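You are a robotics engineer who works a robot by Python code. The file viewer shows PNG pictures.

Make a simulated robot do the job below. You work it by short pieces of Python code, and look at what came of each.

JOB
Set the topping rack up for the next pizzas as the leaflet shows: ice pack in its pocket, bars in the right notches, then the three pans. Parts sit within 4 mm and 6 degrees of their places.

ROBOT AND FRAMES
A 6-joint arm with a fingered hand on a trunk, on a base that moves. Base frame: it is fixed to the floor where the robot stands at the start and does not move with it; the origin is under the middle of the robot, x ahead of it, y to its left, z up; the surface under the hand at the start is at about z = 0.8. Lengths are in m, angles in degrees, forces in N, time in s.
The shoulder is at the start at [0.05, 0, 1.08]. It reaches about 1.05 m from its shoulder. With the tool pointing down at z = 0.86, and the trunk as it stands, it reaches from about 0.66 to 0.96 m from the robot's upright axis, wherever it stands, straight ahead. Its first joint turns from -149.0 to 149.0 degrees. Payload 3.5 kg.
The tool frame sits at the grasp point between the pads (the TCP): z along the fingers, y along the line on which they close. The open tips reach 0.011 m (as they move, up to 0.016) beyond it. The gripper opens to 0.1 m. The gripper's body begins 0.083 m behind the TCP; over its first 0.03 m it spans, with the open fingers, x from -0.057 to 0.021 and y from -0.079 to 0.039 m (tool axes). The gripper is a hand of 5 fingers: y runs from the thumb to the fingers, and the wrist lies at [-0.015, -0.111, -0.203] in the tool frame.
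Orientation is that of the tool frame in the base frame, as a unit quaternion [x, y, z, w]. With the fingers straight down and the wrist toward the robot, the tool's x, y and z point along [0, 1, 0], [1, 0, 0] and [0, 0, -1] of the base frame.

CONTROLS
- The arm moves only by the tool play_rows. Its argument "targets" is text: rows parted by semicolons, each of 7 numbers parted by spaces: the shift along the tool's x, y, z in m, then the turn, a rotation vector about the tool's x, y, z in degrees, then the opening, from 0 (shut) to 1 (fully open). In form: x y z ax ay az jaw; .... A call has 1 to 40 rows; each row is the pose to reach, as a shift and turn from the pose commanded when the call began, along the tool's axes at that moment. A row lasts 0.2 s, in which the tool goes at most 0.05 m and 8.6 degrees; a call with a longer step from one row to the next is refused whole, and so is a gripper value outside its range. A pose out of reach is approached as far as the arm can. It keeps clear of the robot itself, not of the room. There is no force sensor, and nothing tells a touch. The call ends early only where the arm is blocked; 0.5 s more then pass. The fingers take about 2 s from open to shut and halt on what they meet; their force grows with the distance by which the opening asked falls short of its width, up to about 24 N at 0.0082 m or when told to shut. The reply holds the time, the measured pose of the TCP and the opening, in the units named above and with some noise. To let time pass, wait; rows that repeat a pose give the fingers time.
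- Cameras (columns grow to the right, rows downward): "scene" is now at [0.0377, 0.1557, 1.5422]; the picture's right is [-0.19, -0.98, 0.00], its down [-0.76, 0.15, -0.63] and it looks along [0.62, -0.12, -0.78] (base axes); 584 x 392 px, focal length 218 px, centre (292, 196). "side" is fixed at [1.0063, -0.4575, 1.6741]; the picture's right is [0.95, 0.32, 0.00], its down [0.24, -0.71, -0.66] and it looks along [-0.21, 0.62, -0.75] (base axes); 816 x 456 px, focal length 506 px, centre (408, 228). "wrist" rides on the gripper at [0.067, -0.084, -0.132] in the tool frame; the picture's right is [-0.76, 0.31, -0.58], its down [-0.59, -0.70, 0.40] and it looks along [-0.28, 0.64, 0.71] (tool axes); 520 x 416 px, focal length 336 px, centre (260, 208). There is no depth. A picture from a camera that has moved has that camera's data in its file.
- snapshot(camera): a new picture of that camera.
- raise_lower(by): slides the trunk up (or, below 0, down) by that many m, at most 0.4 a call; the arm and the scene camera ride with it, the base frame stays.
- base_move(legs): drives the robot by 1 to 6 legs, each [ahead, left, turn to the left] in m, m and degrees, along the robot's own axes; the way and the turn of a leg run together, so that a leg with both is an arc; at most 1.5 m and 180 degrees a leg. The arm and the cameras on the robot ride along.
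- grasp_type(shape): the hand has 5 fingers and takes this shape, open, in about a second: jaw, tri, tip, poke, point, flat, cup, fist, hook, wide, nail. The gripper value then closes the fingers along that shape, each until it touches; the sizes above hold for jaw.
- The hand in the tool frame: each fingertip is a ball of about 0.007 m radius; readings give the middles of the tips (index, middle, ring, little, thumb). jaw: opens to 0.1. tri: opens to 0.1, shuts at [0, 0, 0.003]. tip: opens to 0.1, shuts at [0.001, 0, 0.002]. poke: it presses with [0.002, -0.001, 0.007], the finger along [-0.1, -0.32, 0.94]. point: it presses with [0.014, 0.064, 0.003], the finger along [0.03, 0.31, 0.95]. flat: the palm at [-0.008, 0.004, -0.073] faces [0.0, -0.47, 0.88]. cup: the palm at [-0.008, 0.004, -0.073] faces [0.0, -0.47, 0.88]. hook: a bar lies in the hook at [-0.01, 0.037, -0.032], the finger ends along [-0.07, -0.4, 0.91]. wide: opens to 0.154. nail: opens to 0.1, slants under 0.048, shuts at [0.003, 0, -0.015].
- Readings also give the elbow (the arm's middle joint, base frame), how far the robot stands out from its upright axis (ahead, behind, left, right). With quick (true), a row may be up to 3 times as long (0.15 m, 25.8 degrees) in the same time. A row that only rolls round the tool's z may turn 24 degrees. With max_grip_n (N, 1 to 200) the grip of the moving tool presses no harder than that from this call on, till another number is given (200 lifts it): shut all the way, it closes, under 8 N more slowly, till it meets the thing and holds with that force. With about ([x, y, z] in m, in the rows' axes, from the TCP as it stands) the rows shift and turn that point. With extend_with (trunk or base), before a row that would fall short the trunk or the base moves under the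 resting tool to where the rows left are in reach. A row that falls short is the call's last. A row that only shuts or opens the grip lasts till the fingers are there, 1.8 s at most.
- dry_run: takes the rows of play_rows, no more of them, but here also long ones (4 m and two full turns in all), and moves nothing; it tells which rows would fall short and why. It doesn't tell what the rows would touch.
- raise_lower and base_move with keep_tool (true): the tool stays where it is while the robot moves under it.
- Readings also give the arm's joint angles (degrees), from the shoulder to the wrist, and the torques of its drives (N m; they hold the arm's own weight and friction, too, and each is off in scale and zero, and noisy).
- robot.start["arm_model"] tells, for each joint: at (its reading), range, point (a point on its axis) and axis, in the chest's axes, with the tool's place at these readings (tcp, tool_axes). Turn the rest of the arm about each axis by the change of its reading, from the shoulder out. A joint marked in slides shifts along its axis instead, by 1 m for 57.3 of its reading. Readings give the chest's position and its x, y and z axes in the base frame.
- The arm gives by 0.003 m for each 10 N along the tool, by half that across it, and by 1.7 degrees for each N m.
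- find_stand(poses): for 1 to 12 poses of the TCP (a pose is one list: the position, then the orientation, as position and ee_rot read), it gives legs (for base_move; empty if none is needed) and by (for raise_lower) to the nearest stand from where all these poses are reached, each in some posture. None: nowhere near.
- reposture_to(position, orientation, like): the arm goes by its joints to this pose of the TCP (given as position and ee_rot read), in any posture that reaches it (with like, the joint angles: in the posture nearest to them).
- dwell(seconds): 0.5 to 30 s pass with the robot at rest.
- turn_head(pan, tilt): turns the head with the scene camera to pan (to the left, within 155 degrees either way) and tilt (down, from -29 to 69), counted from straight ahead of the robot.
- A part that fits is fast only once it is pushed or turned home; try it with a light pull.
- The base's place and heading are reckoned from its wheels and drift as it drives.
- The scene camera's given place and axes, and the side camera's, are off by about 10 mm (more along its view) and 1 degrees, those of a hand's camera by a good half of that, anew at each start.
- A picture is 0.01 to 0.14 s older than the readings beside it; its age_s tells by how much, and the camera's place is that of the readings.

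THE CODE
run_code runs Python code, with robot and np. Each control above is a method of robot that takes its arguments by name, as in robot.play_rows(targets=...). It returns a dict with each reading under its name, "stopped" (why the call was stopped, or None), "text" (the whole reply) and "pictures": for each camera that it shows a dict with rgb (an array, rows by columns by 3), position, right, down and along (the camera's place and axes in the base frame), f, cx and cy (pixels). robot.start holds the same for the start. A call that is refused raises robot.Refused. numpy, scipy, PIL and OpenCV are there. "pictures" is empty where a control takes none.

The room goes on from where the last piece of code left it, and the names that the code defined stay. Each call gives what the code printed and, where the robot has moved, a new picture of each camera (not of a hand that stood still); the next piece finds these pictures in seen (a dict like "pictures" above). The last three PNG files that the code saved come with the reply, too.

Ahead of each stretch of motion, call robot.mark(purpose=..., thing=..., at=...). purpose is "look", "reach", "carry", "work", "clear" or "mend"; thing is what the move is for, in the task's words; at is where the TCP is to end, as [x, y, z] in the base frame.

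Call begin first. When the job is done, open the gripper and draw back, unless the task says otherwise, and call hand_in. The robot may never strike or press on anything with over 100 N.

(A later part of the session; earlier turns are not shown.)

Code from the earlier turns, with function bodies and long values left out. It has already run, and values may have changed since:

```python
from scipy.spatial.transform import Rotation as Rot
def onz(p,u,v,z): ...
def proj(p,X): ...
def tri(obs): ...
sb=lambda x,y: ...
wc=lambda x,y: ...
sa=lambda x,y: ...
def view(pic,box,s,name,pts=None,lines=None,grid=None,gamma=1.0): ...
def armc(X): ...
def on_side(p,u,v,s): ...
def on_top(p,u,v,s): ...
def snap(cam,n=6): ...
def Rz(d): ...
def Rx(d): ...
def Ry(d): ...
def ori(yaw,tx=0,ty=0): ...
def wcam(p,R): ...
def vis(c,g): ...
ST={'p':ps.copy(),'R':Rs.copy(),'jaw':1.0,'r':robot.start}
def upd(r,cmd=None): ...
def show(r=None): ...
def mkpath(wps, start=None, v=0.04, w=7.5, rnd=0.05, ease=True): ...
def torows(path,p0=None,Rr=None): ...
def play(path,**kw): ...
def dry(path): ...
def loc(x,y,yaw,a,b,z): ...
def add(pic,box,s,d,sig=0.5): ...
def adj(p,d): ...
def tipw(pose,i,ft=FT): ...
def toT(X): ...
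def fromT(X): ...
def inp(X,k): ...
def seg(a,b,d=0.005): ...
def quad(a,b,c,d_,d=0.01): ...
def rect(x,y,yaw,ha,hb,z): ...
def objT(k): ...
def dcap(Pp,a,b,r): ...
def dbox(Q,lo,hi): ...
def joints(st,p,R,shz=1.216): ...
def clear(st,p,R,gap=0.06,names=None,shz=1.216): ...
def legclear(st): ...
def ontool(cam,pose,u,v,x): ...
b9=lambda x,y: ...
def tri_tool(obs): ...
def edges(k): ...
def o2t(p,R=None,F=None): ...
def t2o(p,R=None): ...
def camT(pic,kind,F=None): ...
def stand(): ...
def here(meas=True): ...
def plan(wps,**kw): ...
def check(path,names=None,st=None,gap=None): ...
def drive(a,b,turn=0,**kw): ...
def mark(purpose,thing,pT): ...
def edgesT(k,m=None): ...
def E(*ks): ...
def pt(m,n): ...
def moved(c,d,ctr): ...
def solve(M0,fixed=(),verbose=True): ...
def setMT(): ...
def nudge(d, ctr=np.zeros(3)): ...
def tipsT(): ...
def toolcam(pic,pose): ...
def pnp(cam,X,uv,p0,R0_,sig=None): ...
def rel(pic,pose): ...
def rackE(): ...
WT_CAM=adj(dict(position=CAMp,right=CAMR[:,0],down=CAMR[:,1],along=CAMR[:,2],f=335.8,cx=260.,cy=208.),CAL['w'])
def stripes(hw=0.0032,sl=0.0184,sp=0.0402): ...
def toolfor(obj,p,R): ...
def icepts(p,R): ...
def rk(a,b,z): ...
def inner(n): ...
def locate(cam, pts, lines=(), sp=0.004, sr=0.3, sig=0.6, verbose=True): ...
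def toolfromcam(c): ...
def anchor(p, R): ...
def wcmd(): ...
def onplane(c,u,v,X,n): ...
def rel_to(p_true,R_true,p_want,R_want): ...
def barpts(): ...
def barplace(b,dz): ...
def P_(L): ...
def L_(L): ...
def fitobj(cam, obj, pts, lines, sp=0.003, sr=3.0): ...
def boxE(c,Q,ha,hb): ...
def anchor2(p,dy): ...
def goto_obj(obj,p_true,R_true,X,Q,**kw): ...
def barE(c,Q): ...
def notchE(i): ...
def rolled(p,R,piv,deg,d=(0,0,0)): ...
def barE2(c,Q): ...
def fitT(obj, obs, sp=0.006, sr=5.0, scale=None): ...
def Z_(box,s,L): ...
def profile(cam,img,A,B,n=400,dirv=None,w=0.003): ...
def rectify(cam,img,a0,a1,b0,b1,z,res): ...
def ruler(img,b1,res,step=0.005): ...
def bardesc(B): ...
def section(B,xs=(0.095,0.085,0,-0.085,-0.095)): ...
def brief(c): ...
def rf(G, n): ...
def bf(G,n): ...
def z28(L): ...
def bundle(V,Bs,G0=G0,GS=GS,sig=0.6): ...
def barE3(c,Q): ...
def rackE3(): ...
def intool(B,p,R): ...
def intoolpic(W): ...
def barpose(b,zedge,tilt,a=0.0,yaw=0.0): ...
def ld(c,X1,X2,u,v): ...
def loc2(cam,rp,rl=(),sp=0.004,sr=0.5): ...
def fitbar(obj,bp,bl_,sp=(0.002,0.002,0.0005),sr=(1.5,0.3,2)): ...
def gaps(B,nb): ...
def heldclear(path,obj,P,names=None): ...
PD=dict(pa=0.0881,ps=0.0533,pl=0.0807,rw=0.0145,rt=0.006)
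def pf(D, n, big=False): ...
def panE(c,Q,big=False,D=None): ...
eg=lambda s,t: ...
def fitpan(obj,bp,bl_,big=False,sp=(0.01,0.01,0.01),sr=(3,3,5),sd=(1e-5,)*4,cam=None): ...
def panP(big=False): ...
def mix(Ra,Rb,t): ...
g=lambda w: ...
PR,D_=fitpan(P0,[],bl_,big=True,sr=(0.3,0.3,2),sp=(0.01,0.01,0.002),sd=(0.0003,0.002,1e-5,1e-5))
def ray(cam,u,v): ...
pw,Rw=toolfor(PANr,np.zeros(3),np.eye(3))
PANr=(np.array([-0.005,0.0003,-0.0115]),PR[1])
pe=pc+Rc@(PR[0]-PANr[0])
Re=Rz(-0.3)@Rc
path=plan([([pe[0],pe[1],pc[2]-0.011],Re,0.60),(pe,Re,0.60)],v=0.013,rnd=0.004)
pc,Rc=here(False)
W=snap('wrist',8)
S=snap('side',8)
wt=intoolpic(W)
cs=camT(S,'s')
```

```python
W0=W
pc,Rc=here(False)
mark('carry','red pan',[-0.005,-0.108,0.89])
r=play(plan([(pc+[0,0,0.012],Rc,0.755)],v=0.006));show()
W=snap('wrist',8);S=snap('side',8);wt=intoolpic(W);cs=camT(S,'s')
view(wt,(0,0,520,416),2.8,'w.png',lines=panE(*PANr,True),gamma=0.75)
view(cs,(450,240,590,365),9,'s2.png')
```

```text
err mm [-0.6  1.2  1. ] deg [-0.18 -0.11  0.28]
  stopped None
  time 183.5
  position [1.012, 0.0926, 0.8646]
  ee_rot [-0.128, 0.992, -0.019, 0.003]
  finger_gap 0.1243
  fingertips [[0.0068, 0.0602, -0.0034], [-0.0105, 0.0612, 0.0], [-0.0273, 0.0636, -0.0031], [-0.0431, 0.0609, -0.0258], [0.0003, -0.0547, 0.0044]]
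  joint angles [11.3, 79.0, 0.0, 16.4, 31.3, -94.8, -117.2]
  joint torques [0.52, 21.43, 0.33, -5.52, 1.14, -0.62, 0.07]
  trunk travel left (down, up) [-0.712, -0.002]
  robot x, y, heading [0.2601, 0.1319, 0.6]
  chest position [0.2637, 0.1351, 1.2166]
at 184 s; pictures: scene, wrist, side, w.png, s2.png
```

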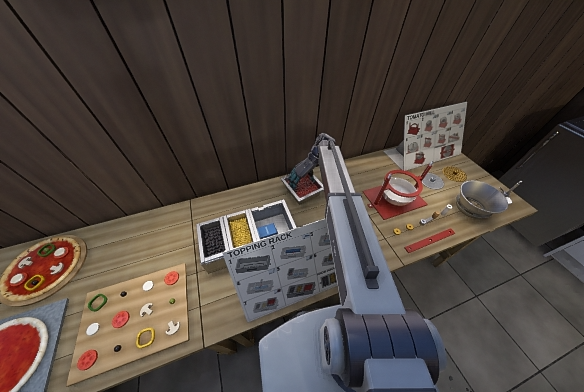

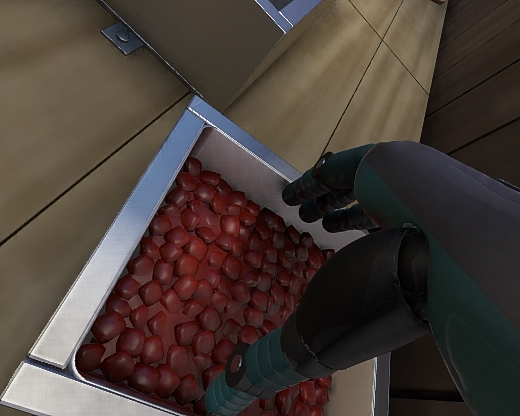

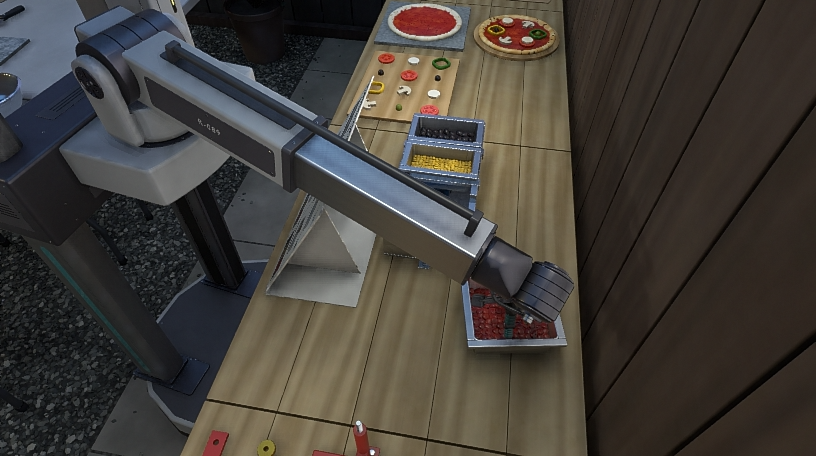

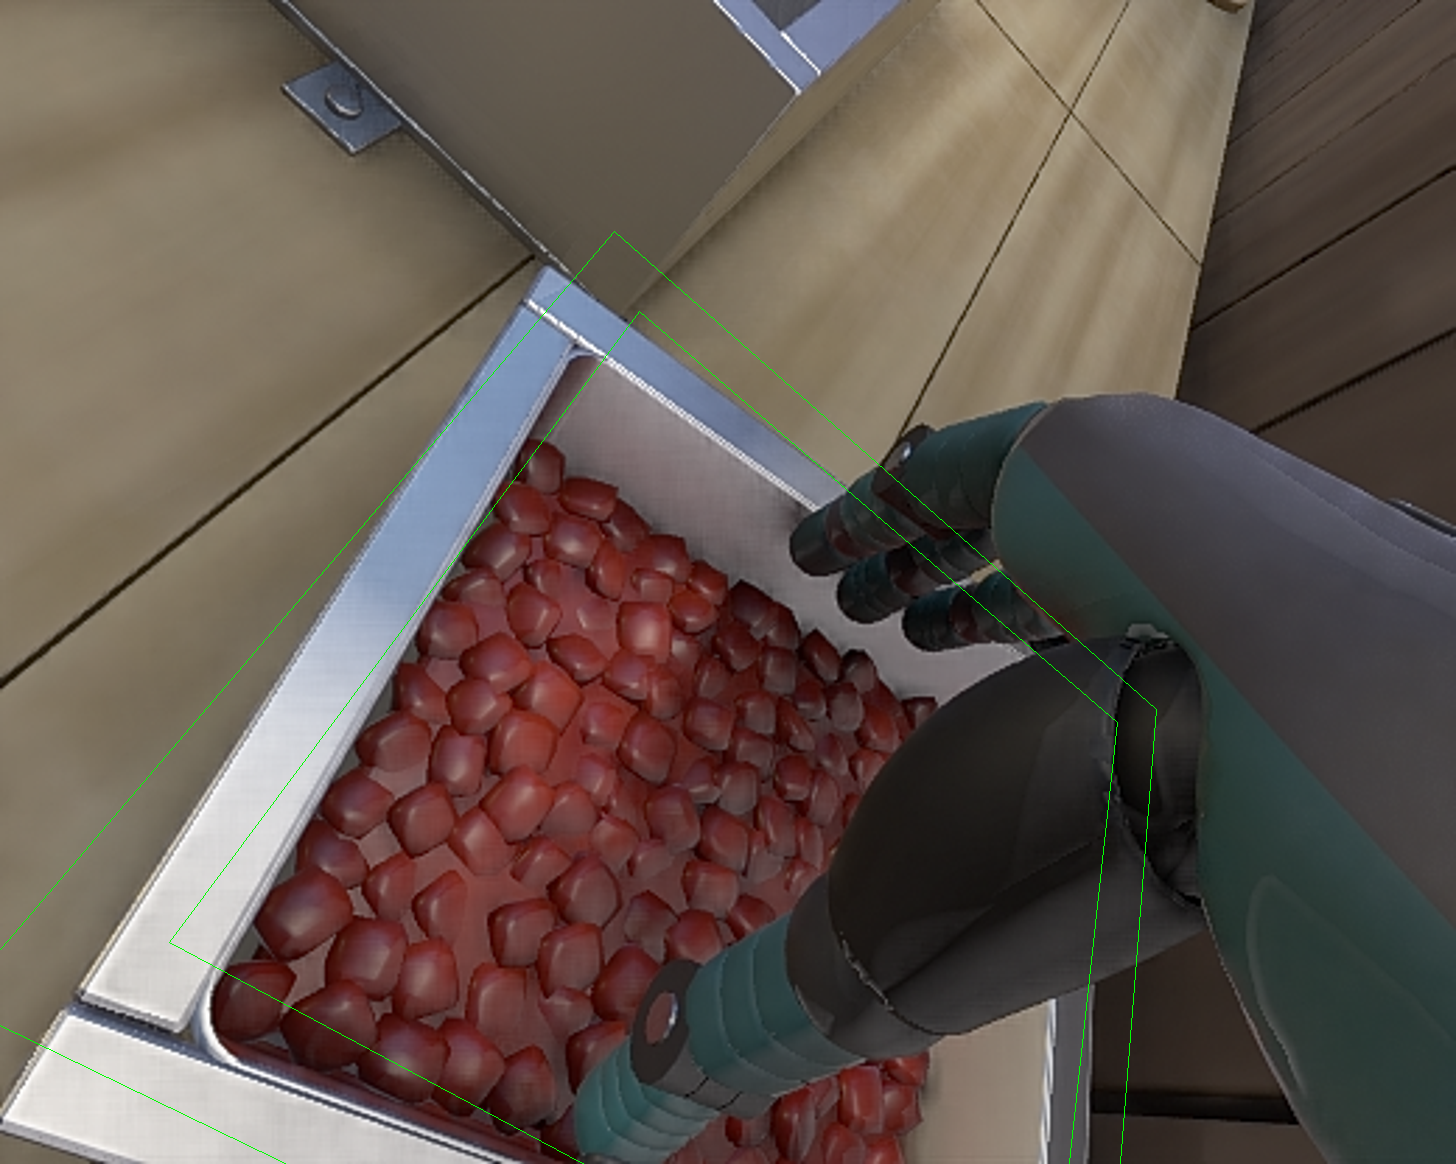

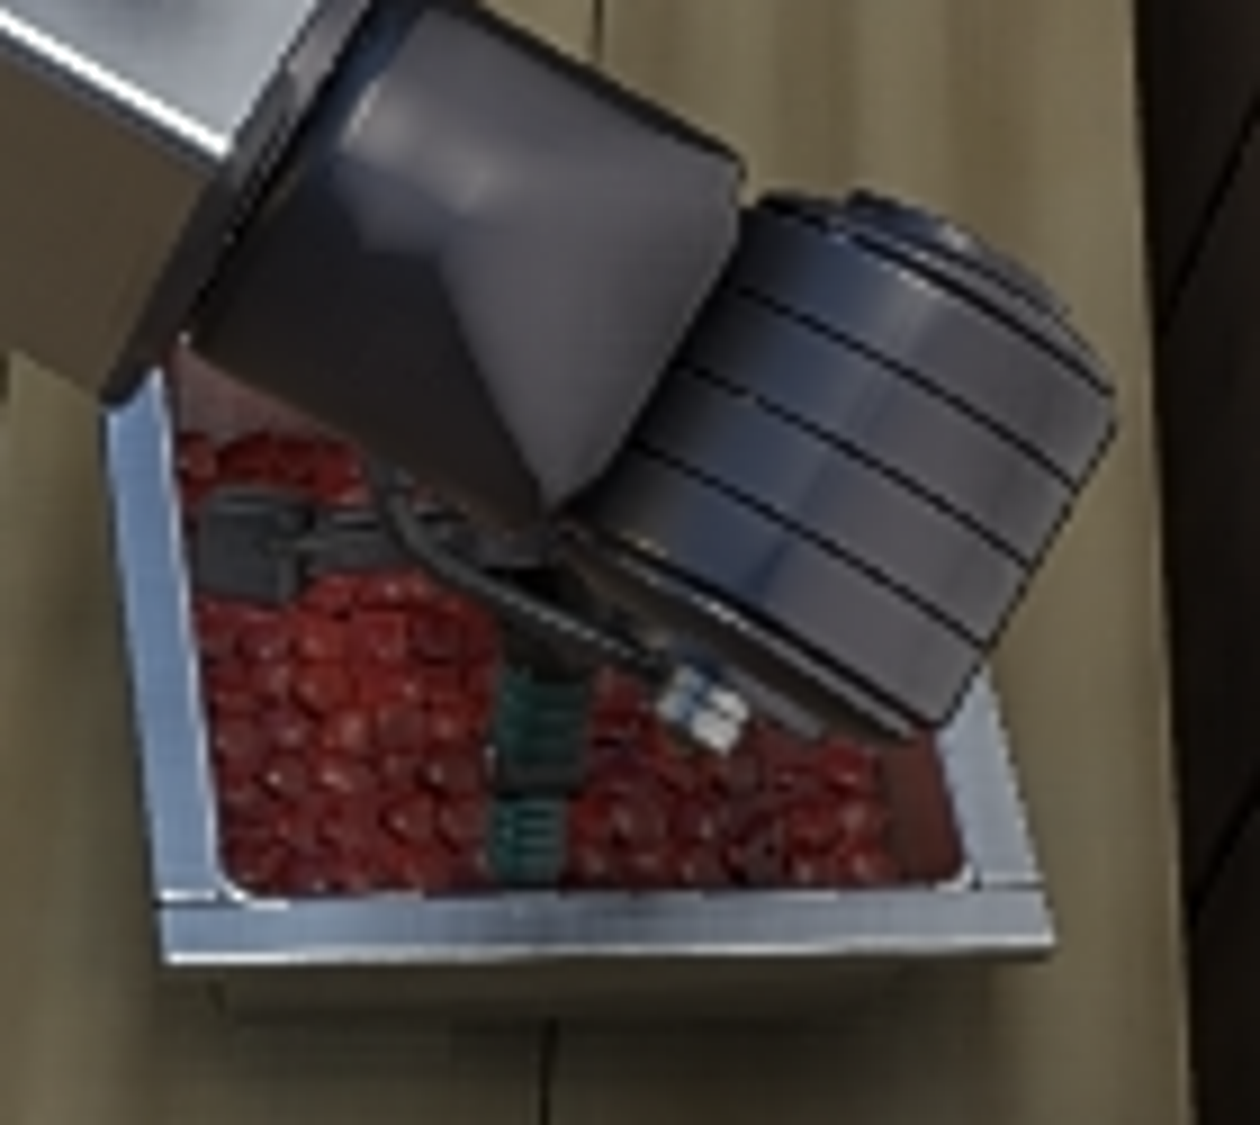

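```python
view(wt,(0,290,260,416),5.4,'a.png',gamma=0.7)
view(wt,(170,85,400,260),6,'b.png',gamma=0.6)
view(wt,(350,330,410,416),12,'c.png',gamma=0.6)
print(r['text'])
```

```text
time: 183.5
position: [1.012, 0.0926, 0.8646]
ee_rot: [-0.128, 0.992, -0.019, 0.003]
finger_gap: 0.1243
shape: wide
fingertips: [[0.0068, 0.0602, -0.0034], [-0.0105, 0.0612, 0.0], [-0.0273, 0.0636, -0.0031], [-0.0431, 0.0609, -0.0258], [0.0003, -0.0547, 0.0044]]
joint angles: [11.3, 79.0, 0.0, 16.4, 31.3, -94.8, -117.2]
joint torques: [0.52, 21.43, 0.33, -5.52, 1.14, -0.62, 0.07]
elbow: [0.9566, 0.011, 1.0924]
joints allow a turn about the tool's z of: [270.0, -40.0]
trunk travel left (down, up): [-0.712, -0.002]
robot x, y, heading: [0.2601, 0.1319, 0.6]
stands out: [0.838, 0.312, 0.31, 0.31]
chest position: [0.2637, 0.1351, 1.2166]
chest axes: [[1.0, 0.0095, 0.0001], [-0.0095, 1.0, -0.0004], [-0.0001, 0.0004, 1.0]]
head pan, tilt: [-11.0, 51.2]
at 184 s; pictures: a.png, b.png, c.png
```

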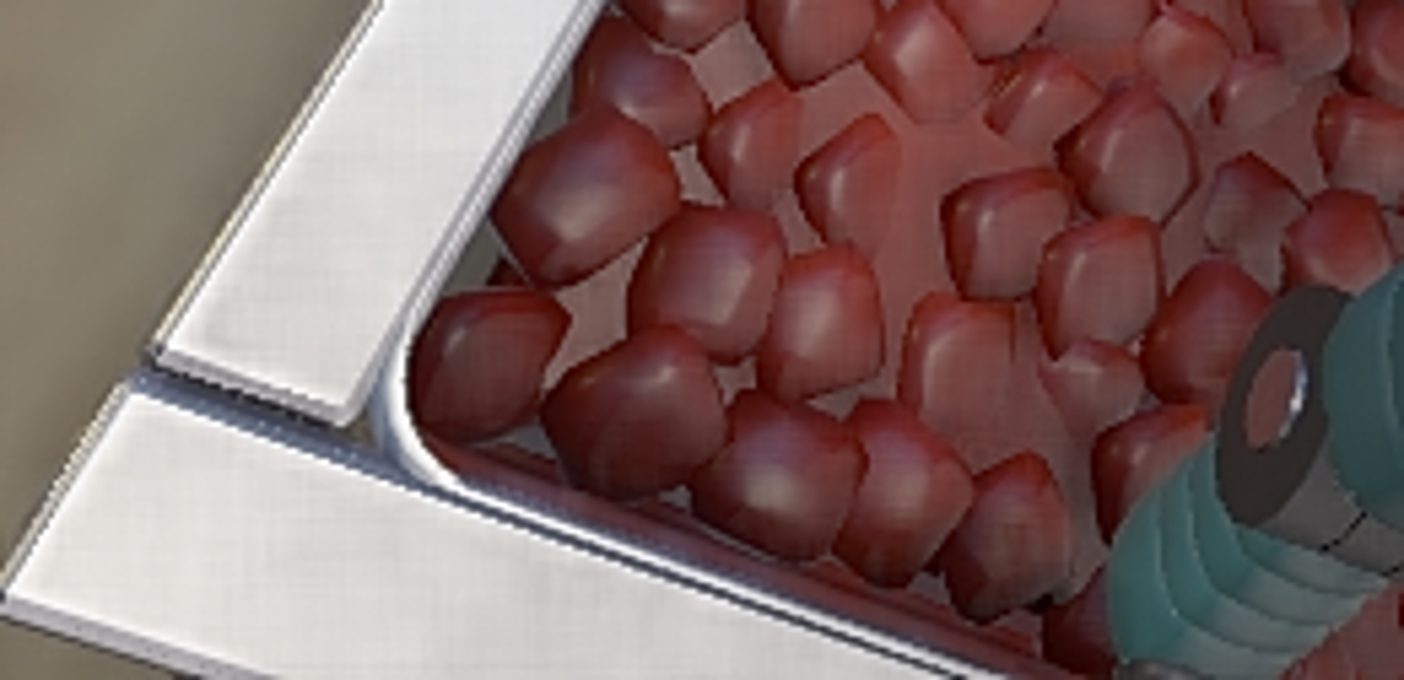

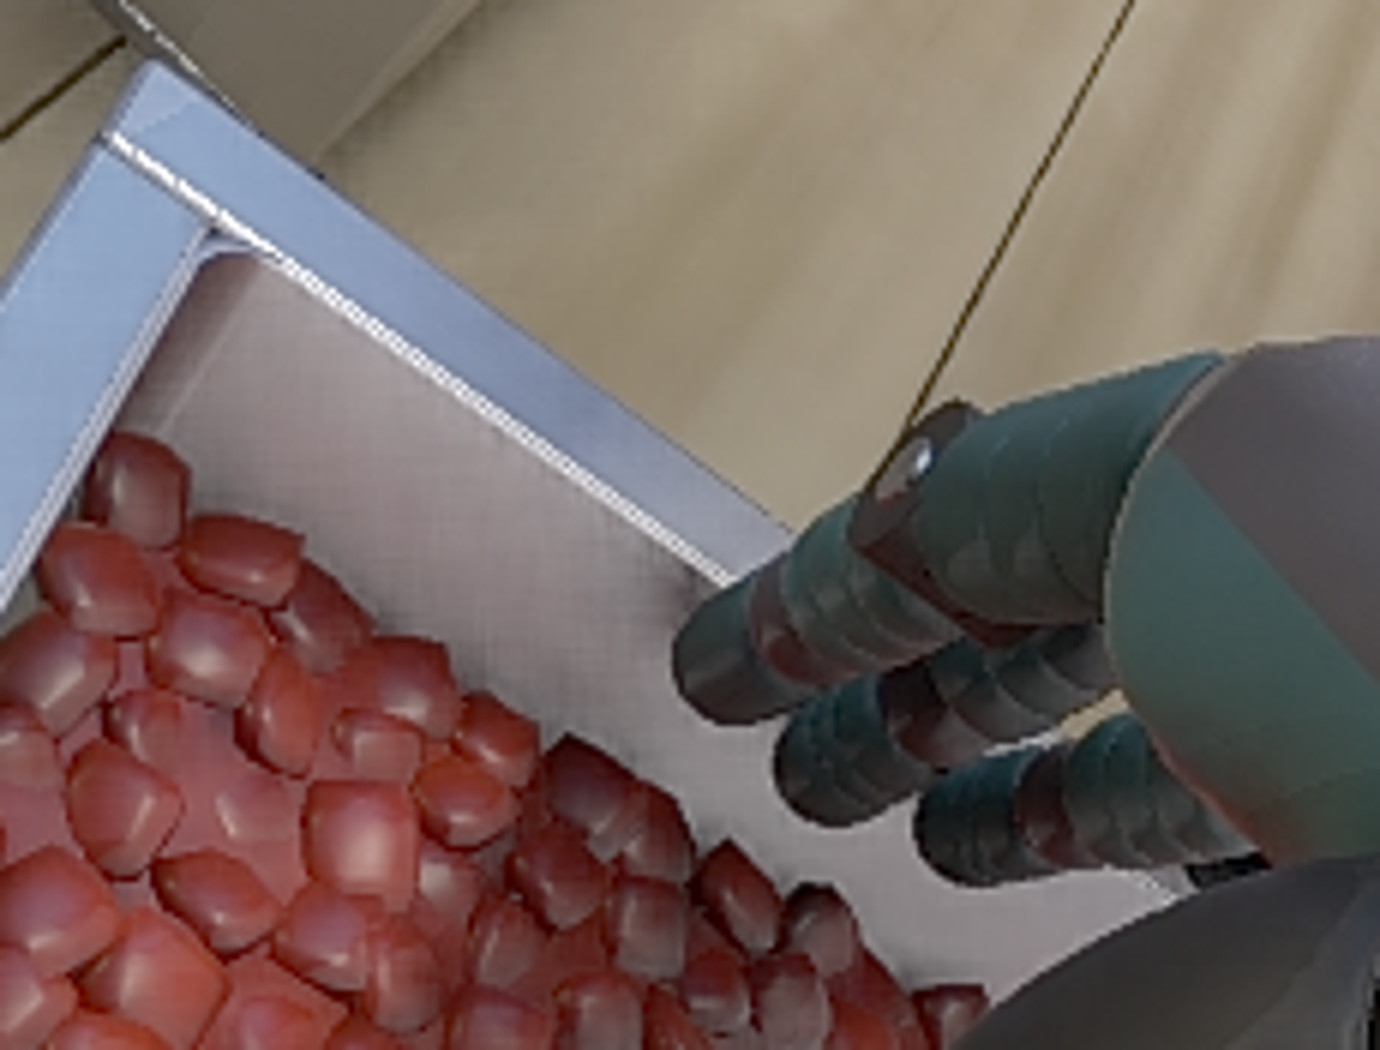

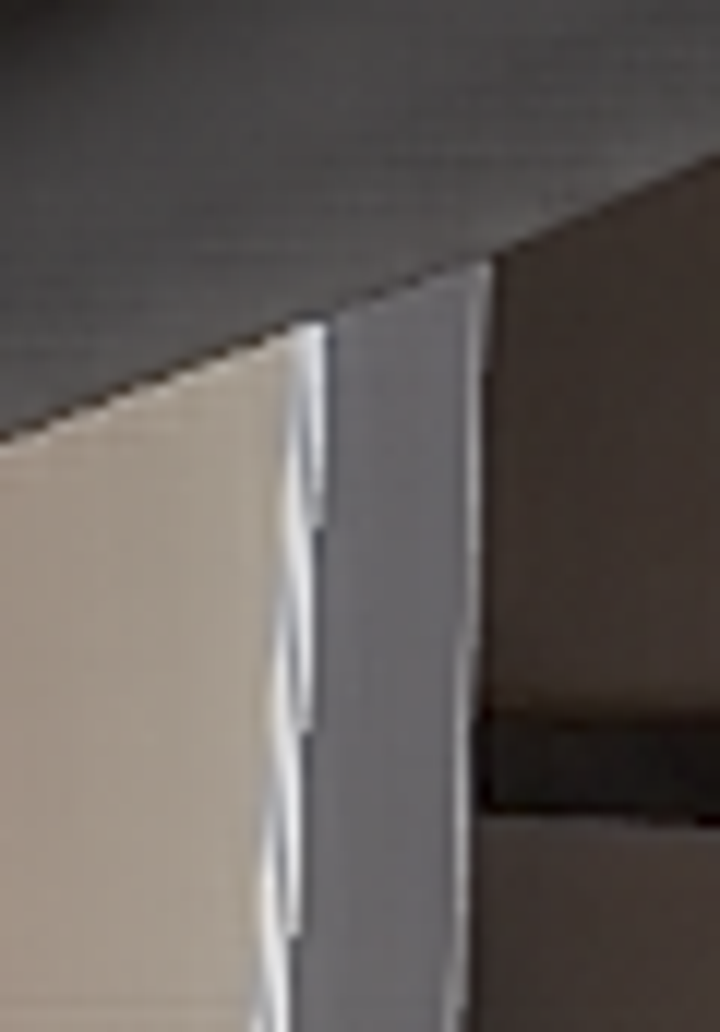

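```python
bl_=Z_((170,85),6,[(*eg('n','t'),143,62),(*eg('n','t'),3,297),(*eg('L','t'),160,58),(*eg('L','t'),500,310),(*eg('L','t'),793,528)])+\
 Z_((0,290),5.4,[(*eg('n','t'),367,0),(*eg('n','t'),3,575),(*eg('R','t'),3,618),(*eg('R','t'),205,678)])+Z_((350,330),12,[(*eg('f','t'),492,280),(*eg('f','t'),465,1000)])
PR2,D_=fitpan(PANr,[],bl_,big=True,sr=(3,3,8),sp=(0.01,0.01,0.01))
print(PR2[0],np.degrees(Rot.from_matrix(PR2[1]@np.diag([1,-1,-1.])).as_rotvec()))
for t in ST['r']['fingertips']: print(np.round(PR2[1].T@(np.array(t)-PR2[0])*1000,1))
p,R=here();print('world',p+R@PR2[0]+[0.002,-0.002,-0.003],np.degrees(Rot.from_matrix(R@PR2[1]).as_euler('ZYX')))
view(wt,(0,0,520,416),2.8,'w.png',lines=panE(*PR2,True),gamma=0.75)
C=snap('scene',8);view(C,(275,130,345,210),14,'c.png',gamma=0.7)
view(cs,(470,290,570,360),13,'s2.png',gamma=0.7)
```

```text
moved [-1.3  1.1 10.5] [-0.04 -0.07 -6.07] sd [0.2 0.2 0.4] [0.53 0.31 0.11] {'pa': np.float64(88.1), 'ps': 53.2, 'pl': np.float64(80.5), 'rw': np.float64(13.5), 'rt': np.float64(6.7)} [-0.5  1.1 -0.  -0.   0.1 -0.8  0.3  0.2 -0.2  0.1 -0.1]
[-0.0063  0.0014 -0.001 ] [-2.0923  0.1727 -5.5626]
[  7.3 -59.8   0.2]
[-10.  -59.   -3.2]
[-26.9 -59.9  -0.1]
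[-42.4 -56.5  22.8]
[12.  55.3 -3.4]
world [ 0.1795 -0.3217  0.8626] [-168.9399   -0.2224    0.1009]
at 184 s; pictures: w.png, c.png, s2.png
```

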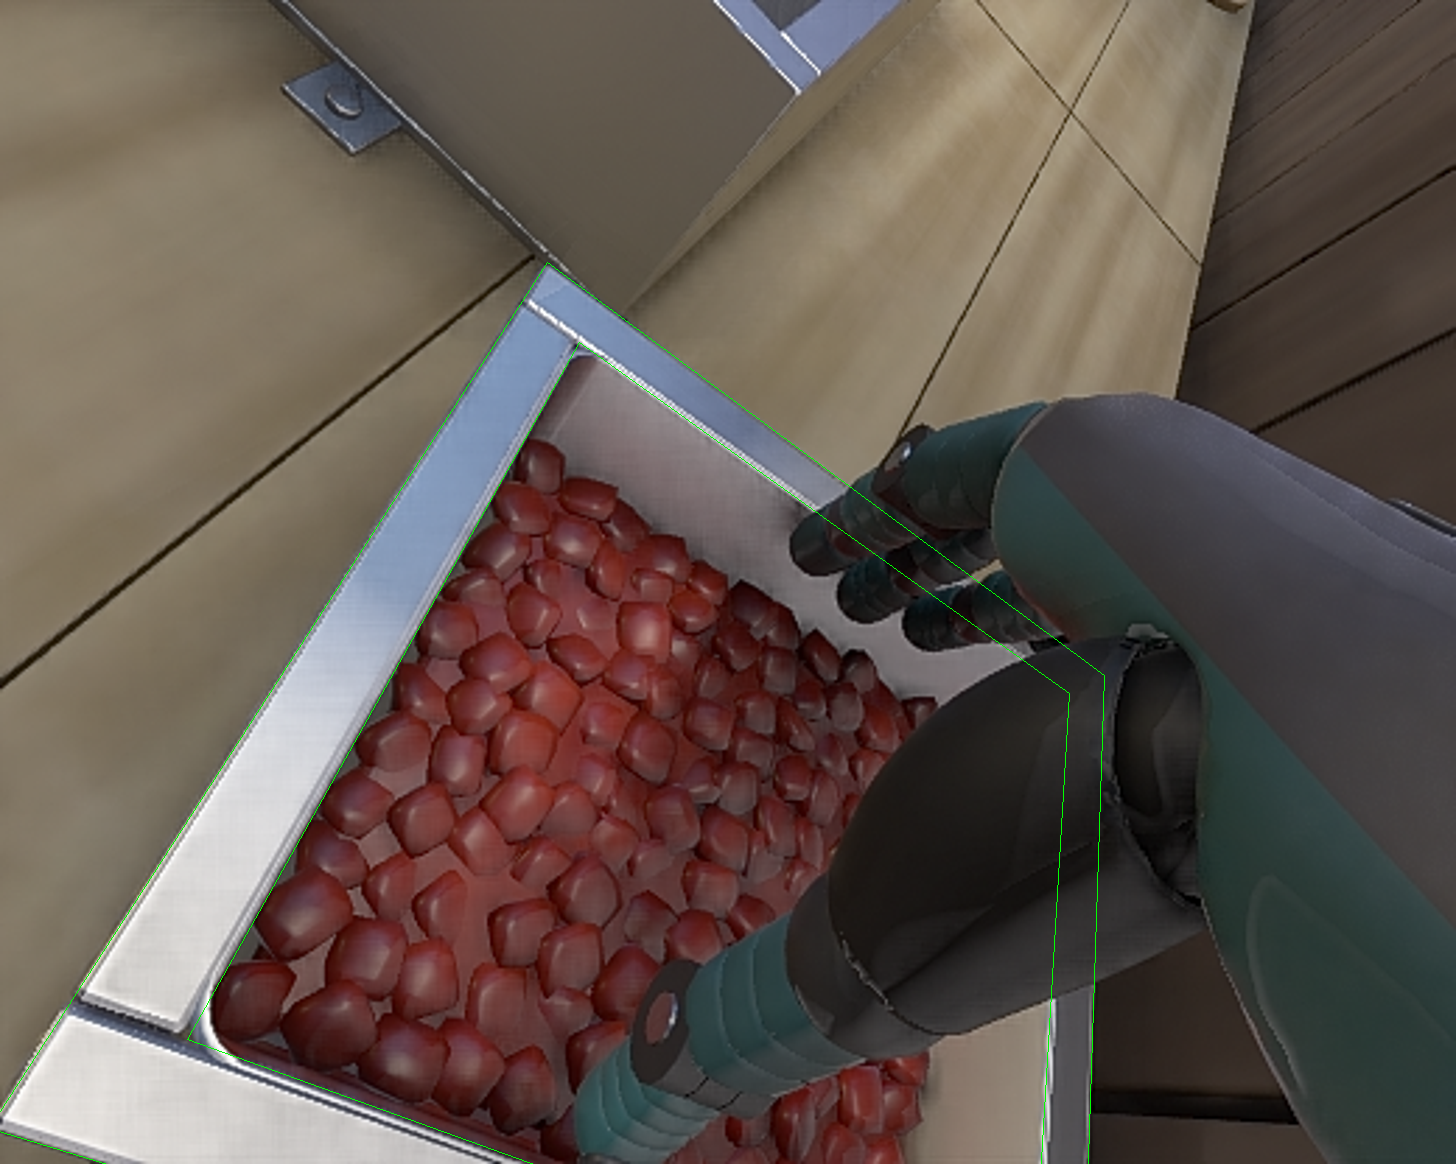

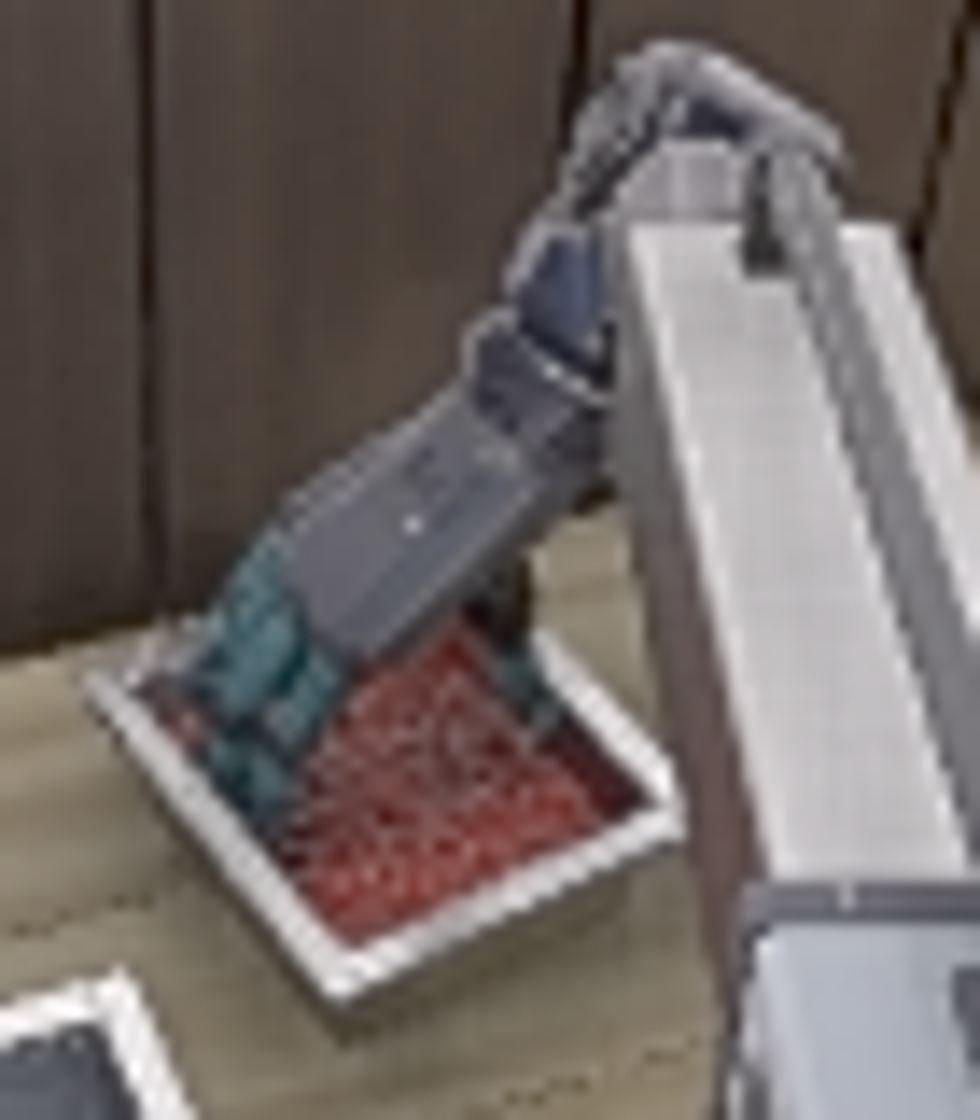

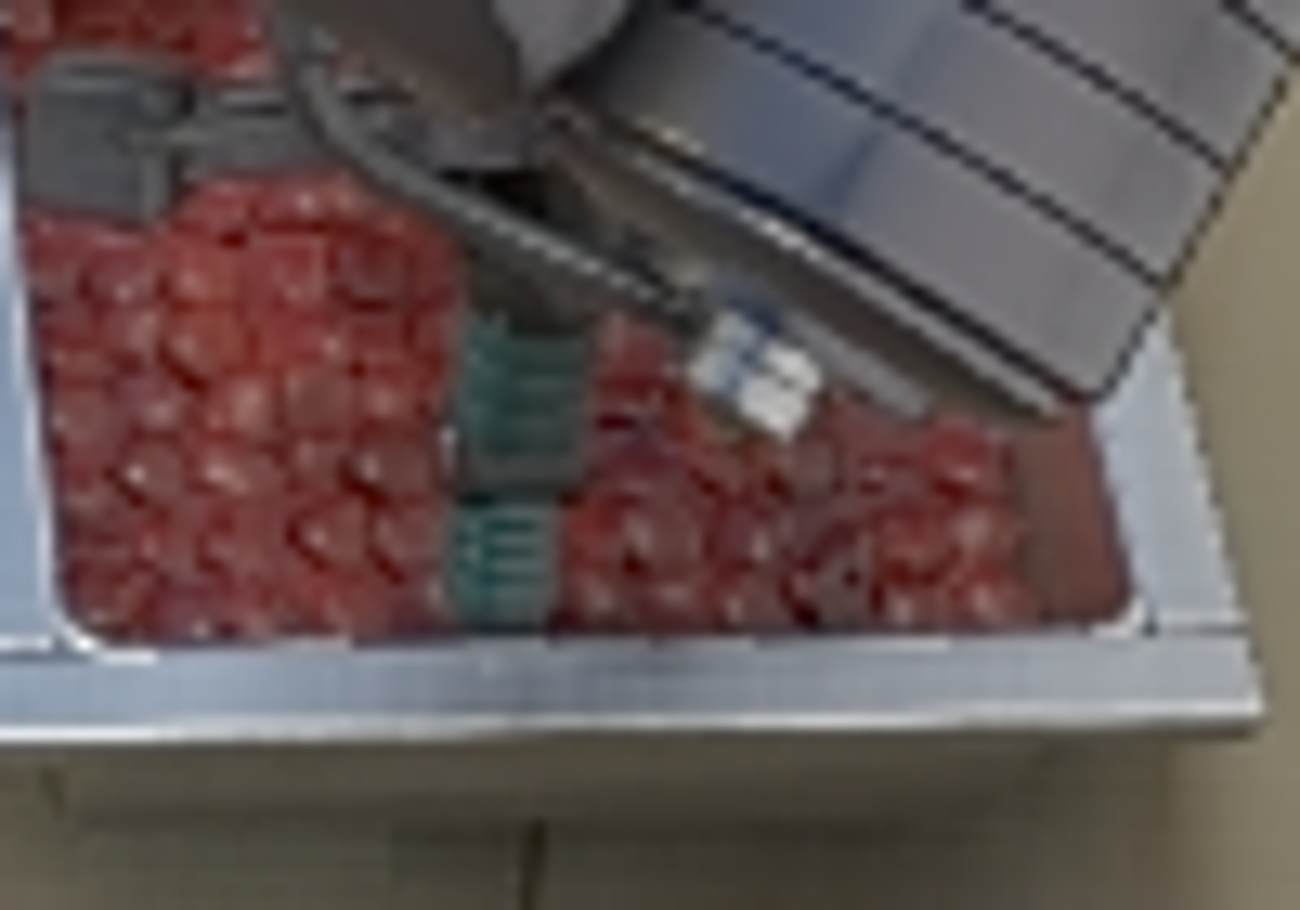

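```python
Dg=np.diag([1.,-1,-1])
pc,Rc=here(False);pm,Rm=here()
# pan pose in the commanded frame (level), from the present fit
Xw=pc+Rc@PR2[0];yw=np.degrees(Rot.from_matrix(Rc@PR2[1]).as_euler('ZYX'))[0];Qw=Rz(yw);print(Xw,yw)
def gp(y,z,roll,yaw=3.5,x=-0.005): return (np.array([x,y,z]),Rx(-roll)@Rz(yaw)@Dg)
p1,R1=toolfor(gp(-0.0015,-0.0125,2.4),Xw,Qw)
print(p1,np.degrees(Rot.from_matrix(ori(90).T@R1).as_rotvec()))
path=[(*t2o(pc,Rc),0.57)]+plan([(p1,R1,0.57)],v=0.006,w=4,start=(ST['p'],ST['R'],0.57))
check(path,names=['leaf','wall','rack','mill'],gap=0.1)
p2,R2=toolfor(gp(0.011,-0.017,7),Xw,Qw)
print(robot.dry_run(targets=torows(path+[(*t2o(p2,R2),1),(*t2o(p2+[0,0,0.11],R2),1)]))['text'][:100])
mark('mend','red pan',p1)
r=play(path);show()
W=snap('wrist',8);S=snap('side',8);wt=intoolpic(W);cs=camT(S,'s')
view(wt,(0,0,520,416),2.8,'w.png',lines=panE(*gp(-0.0015,-0.0125,2.4),True),gamma=0.75)
view(cs,(450,240,590,365),9,'s2.png')
```

```text
[ 0.1779 -0.3211  0.8645] -169.22192758712717
[ 0.1728 -0.3213  0.852 ] [  2.3876  -0.299  -14.276 ]
rows 5 L 0.769 0.784 j6 95 98 j7 -124 -117 {'leaf': (29, 'boom', 4)}
every row is in reach
fingertips at the last pose, as now bent (base frame): [[0.988, 0.133, 0.957],
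err mm [-1.3  1.8 13.9] deg [ 2.27  0.11 -1.79]
  stopped None
  time 189.8
  position [1.012, 0.095, 0.8659]
  ee_rot [-0.188, 0.982, -0.001, 0.007]
  finger_gap 0.0509
  fingertips [[0.0049, 0.0638, -0.0042], [-0.0124, 0.0609, -0.0001], [-0.0274, 0.0648, -0.0038], [-0.0431, 0.0609, -0.0258], [0.0013, -0.0568, 0.0018]]
  joint angles [11.0, 78.9, 0.0, 17.2, 31.2, -98.7, -123.0]
  joint torques [0.88, 2.78, 0.12, -3.67, -2.93, 0.37, -0.58]
  trunk travel left (down, up) [-0.712, -0.002]
  robot x, y, heading [0.2601, 0.1319, 0.6]
  chest position [0.2612, 0.1357, 1.2172]
at 191 s; pictures: scene, wrist, side, w.png, s2.png
```

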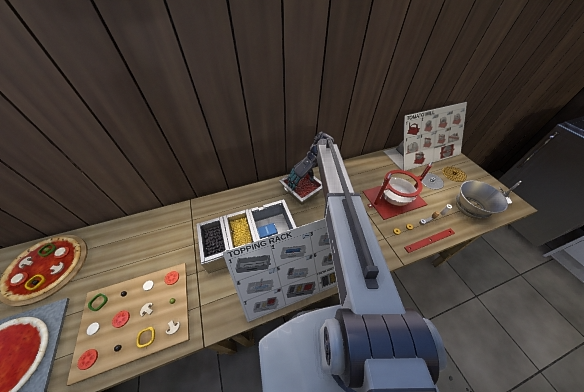

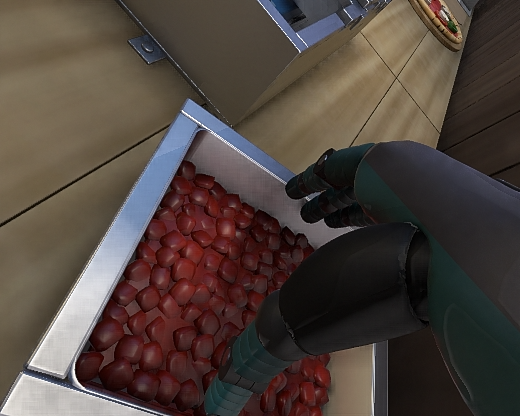

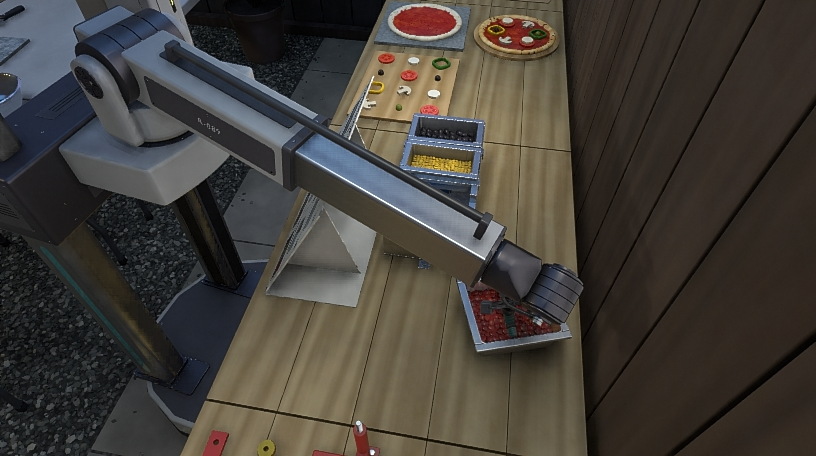

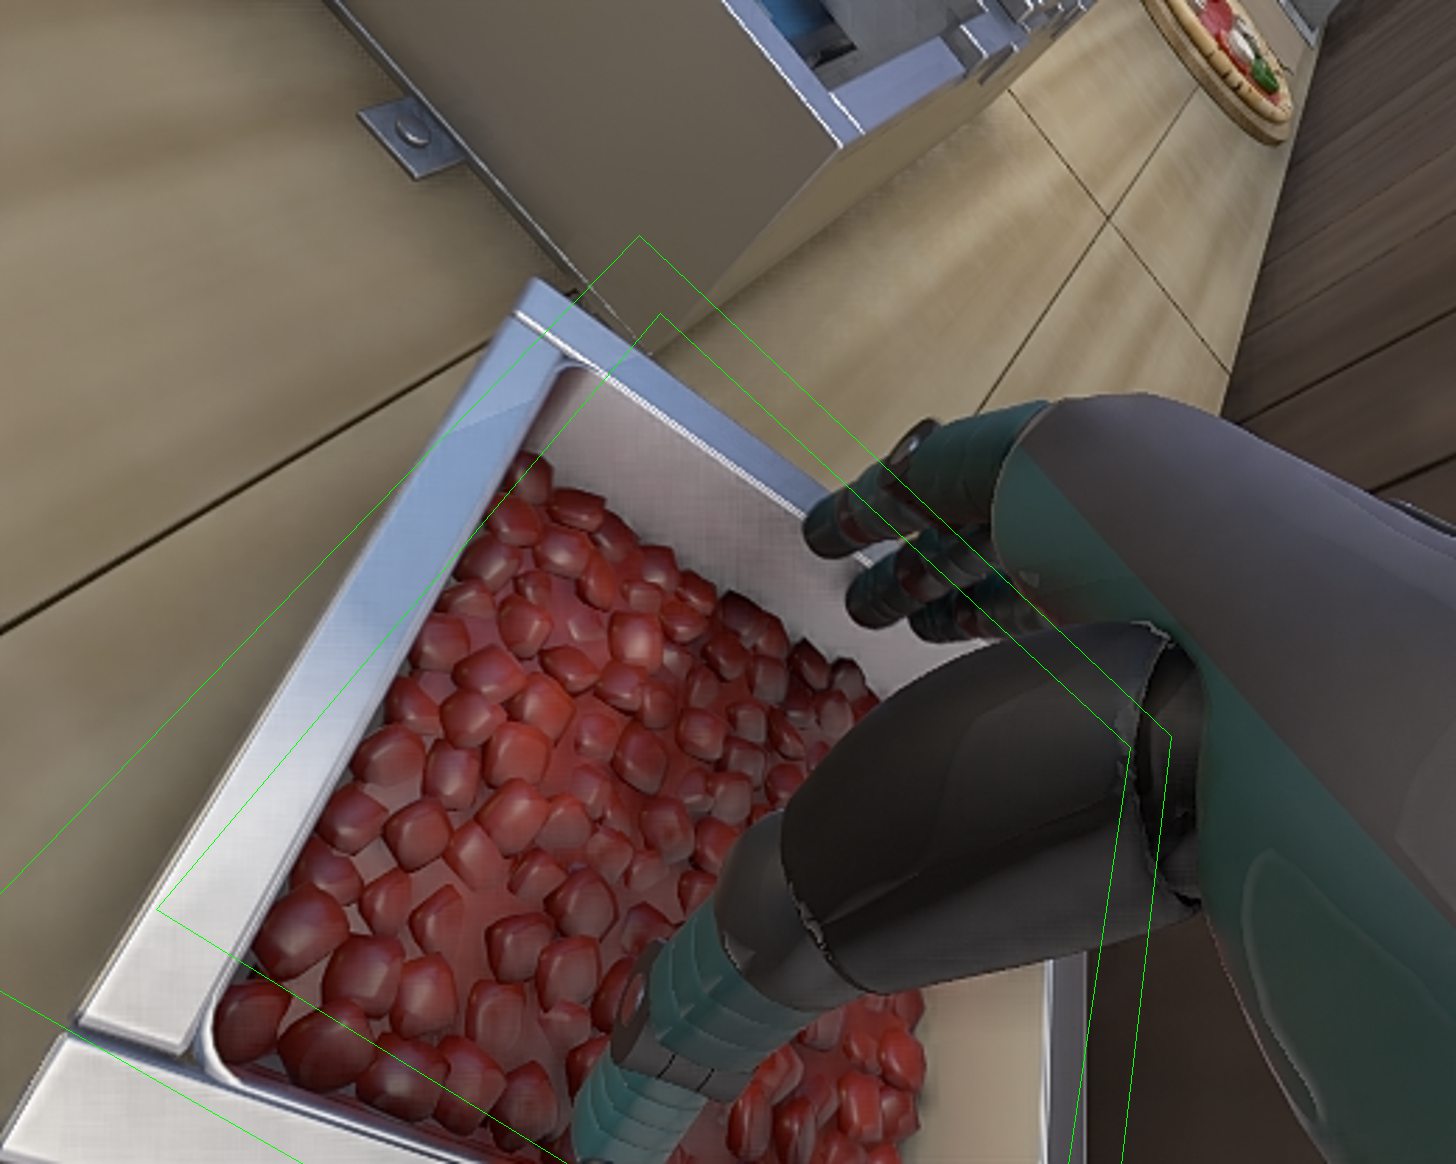

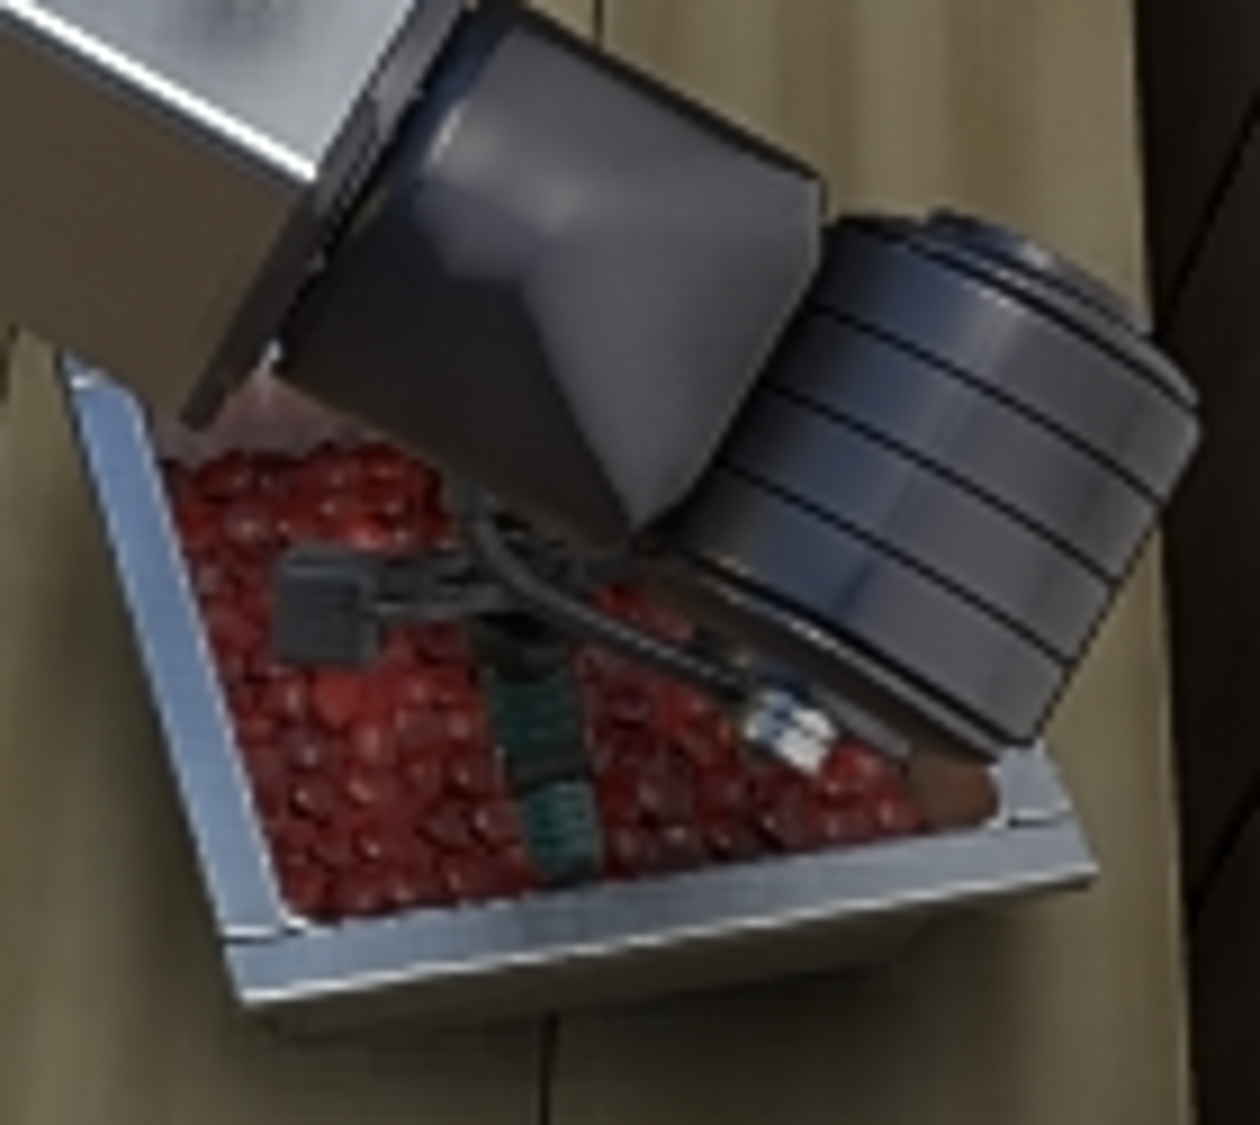

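```python
pc,Rc=here(False)
pe=pc+[0,0.001,0.036]
mark('mend','red pan',pe)
r=play(plan([(pe,Rc,0.57)],v=0.010));show()
W=snap('wrist',8);S=snap('side',8);wt=intoolpic(W);cs=camT(S,'s');cw=camT(W,'w')
view(wt,(0,0,520,416),2.8,'w.png',gamma=0.7)
view(cs,(450,240,590,365),9,'s2.png')
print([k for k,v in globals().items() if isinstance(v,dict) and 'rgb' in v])
```

```text
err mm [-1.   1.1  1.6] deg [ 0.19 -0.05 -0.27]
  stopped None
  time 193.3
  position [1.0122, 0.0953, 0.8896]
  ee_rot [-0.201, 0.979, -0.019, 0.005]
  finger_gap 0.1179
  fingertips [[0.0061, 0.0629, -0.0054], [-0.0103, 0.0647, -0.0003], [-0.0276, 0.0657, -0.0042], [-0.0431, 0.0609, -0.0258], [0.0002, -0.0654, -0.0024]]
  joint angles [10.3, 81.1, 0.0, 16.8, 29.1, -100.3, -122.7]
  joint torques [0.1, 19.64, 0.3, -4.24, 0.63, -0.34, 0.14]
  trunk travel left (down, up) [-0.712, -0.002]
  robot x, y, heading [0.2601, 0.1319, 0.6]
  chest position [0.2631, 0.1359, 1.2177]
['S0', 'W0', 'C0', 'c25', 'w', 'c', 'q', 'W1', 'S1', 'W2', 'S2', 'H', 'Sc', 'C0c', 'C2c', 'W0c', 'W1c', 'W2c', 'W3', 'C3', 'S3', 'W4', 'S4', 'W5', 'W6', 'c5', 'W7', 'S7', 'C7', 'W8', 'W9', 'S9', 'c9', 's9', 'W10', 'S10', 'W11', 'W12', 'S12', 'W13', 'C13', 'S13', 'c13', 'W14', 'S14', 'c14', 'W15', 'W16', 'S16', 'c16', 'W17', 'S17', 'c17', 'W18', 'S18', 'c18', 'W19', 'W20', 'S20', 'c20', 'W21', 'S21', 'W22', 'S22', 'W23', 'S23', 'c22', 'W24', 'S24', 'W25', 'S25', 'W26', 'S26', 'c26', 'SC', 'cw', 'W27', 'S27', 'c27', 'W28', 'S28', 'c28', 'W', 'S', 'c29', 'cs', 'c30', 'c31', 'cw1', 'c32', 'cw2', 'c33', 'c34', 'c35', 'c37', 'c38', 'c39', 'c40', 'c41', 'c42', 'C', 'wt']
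at 194 s; pictures: scene, wrist, side, w.png, s2.png
```

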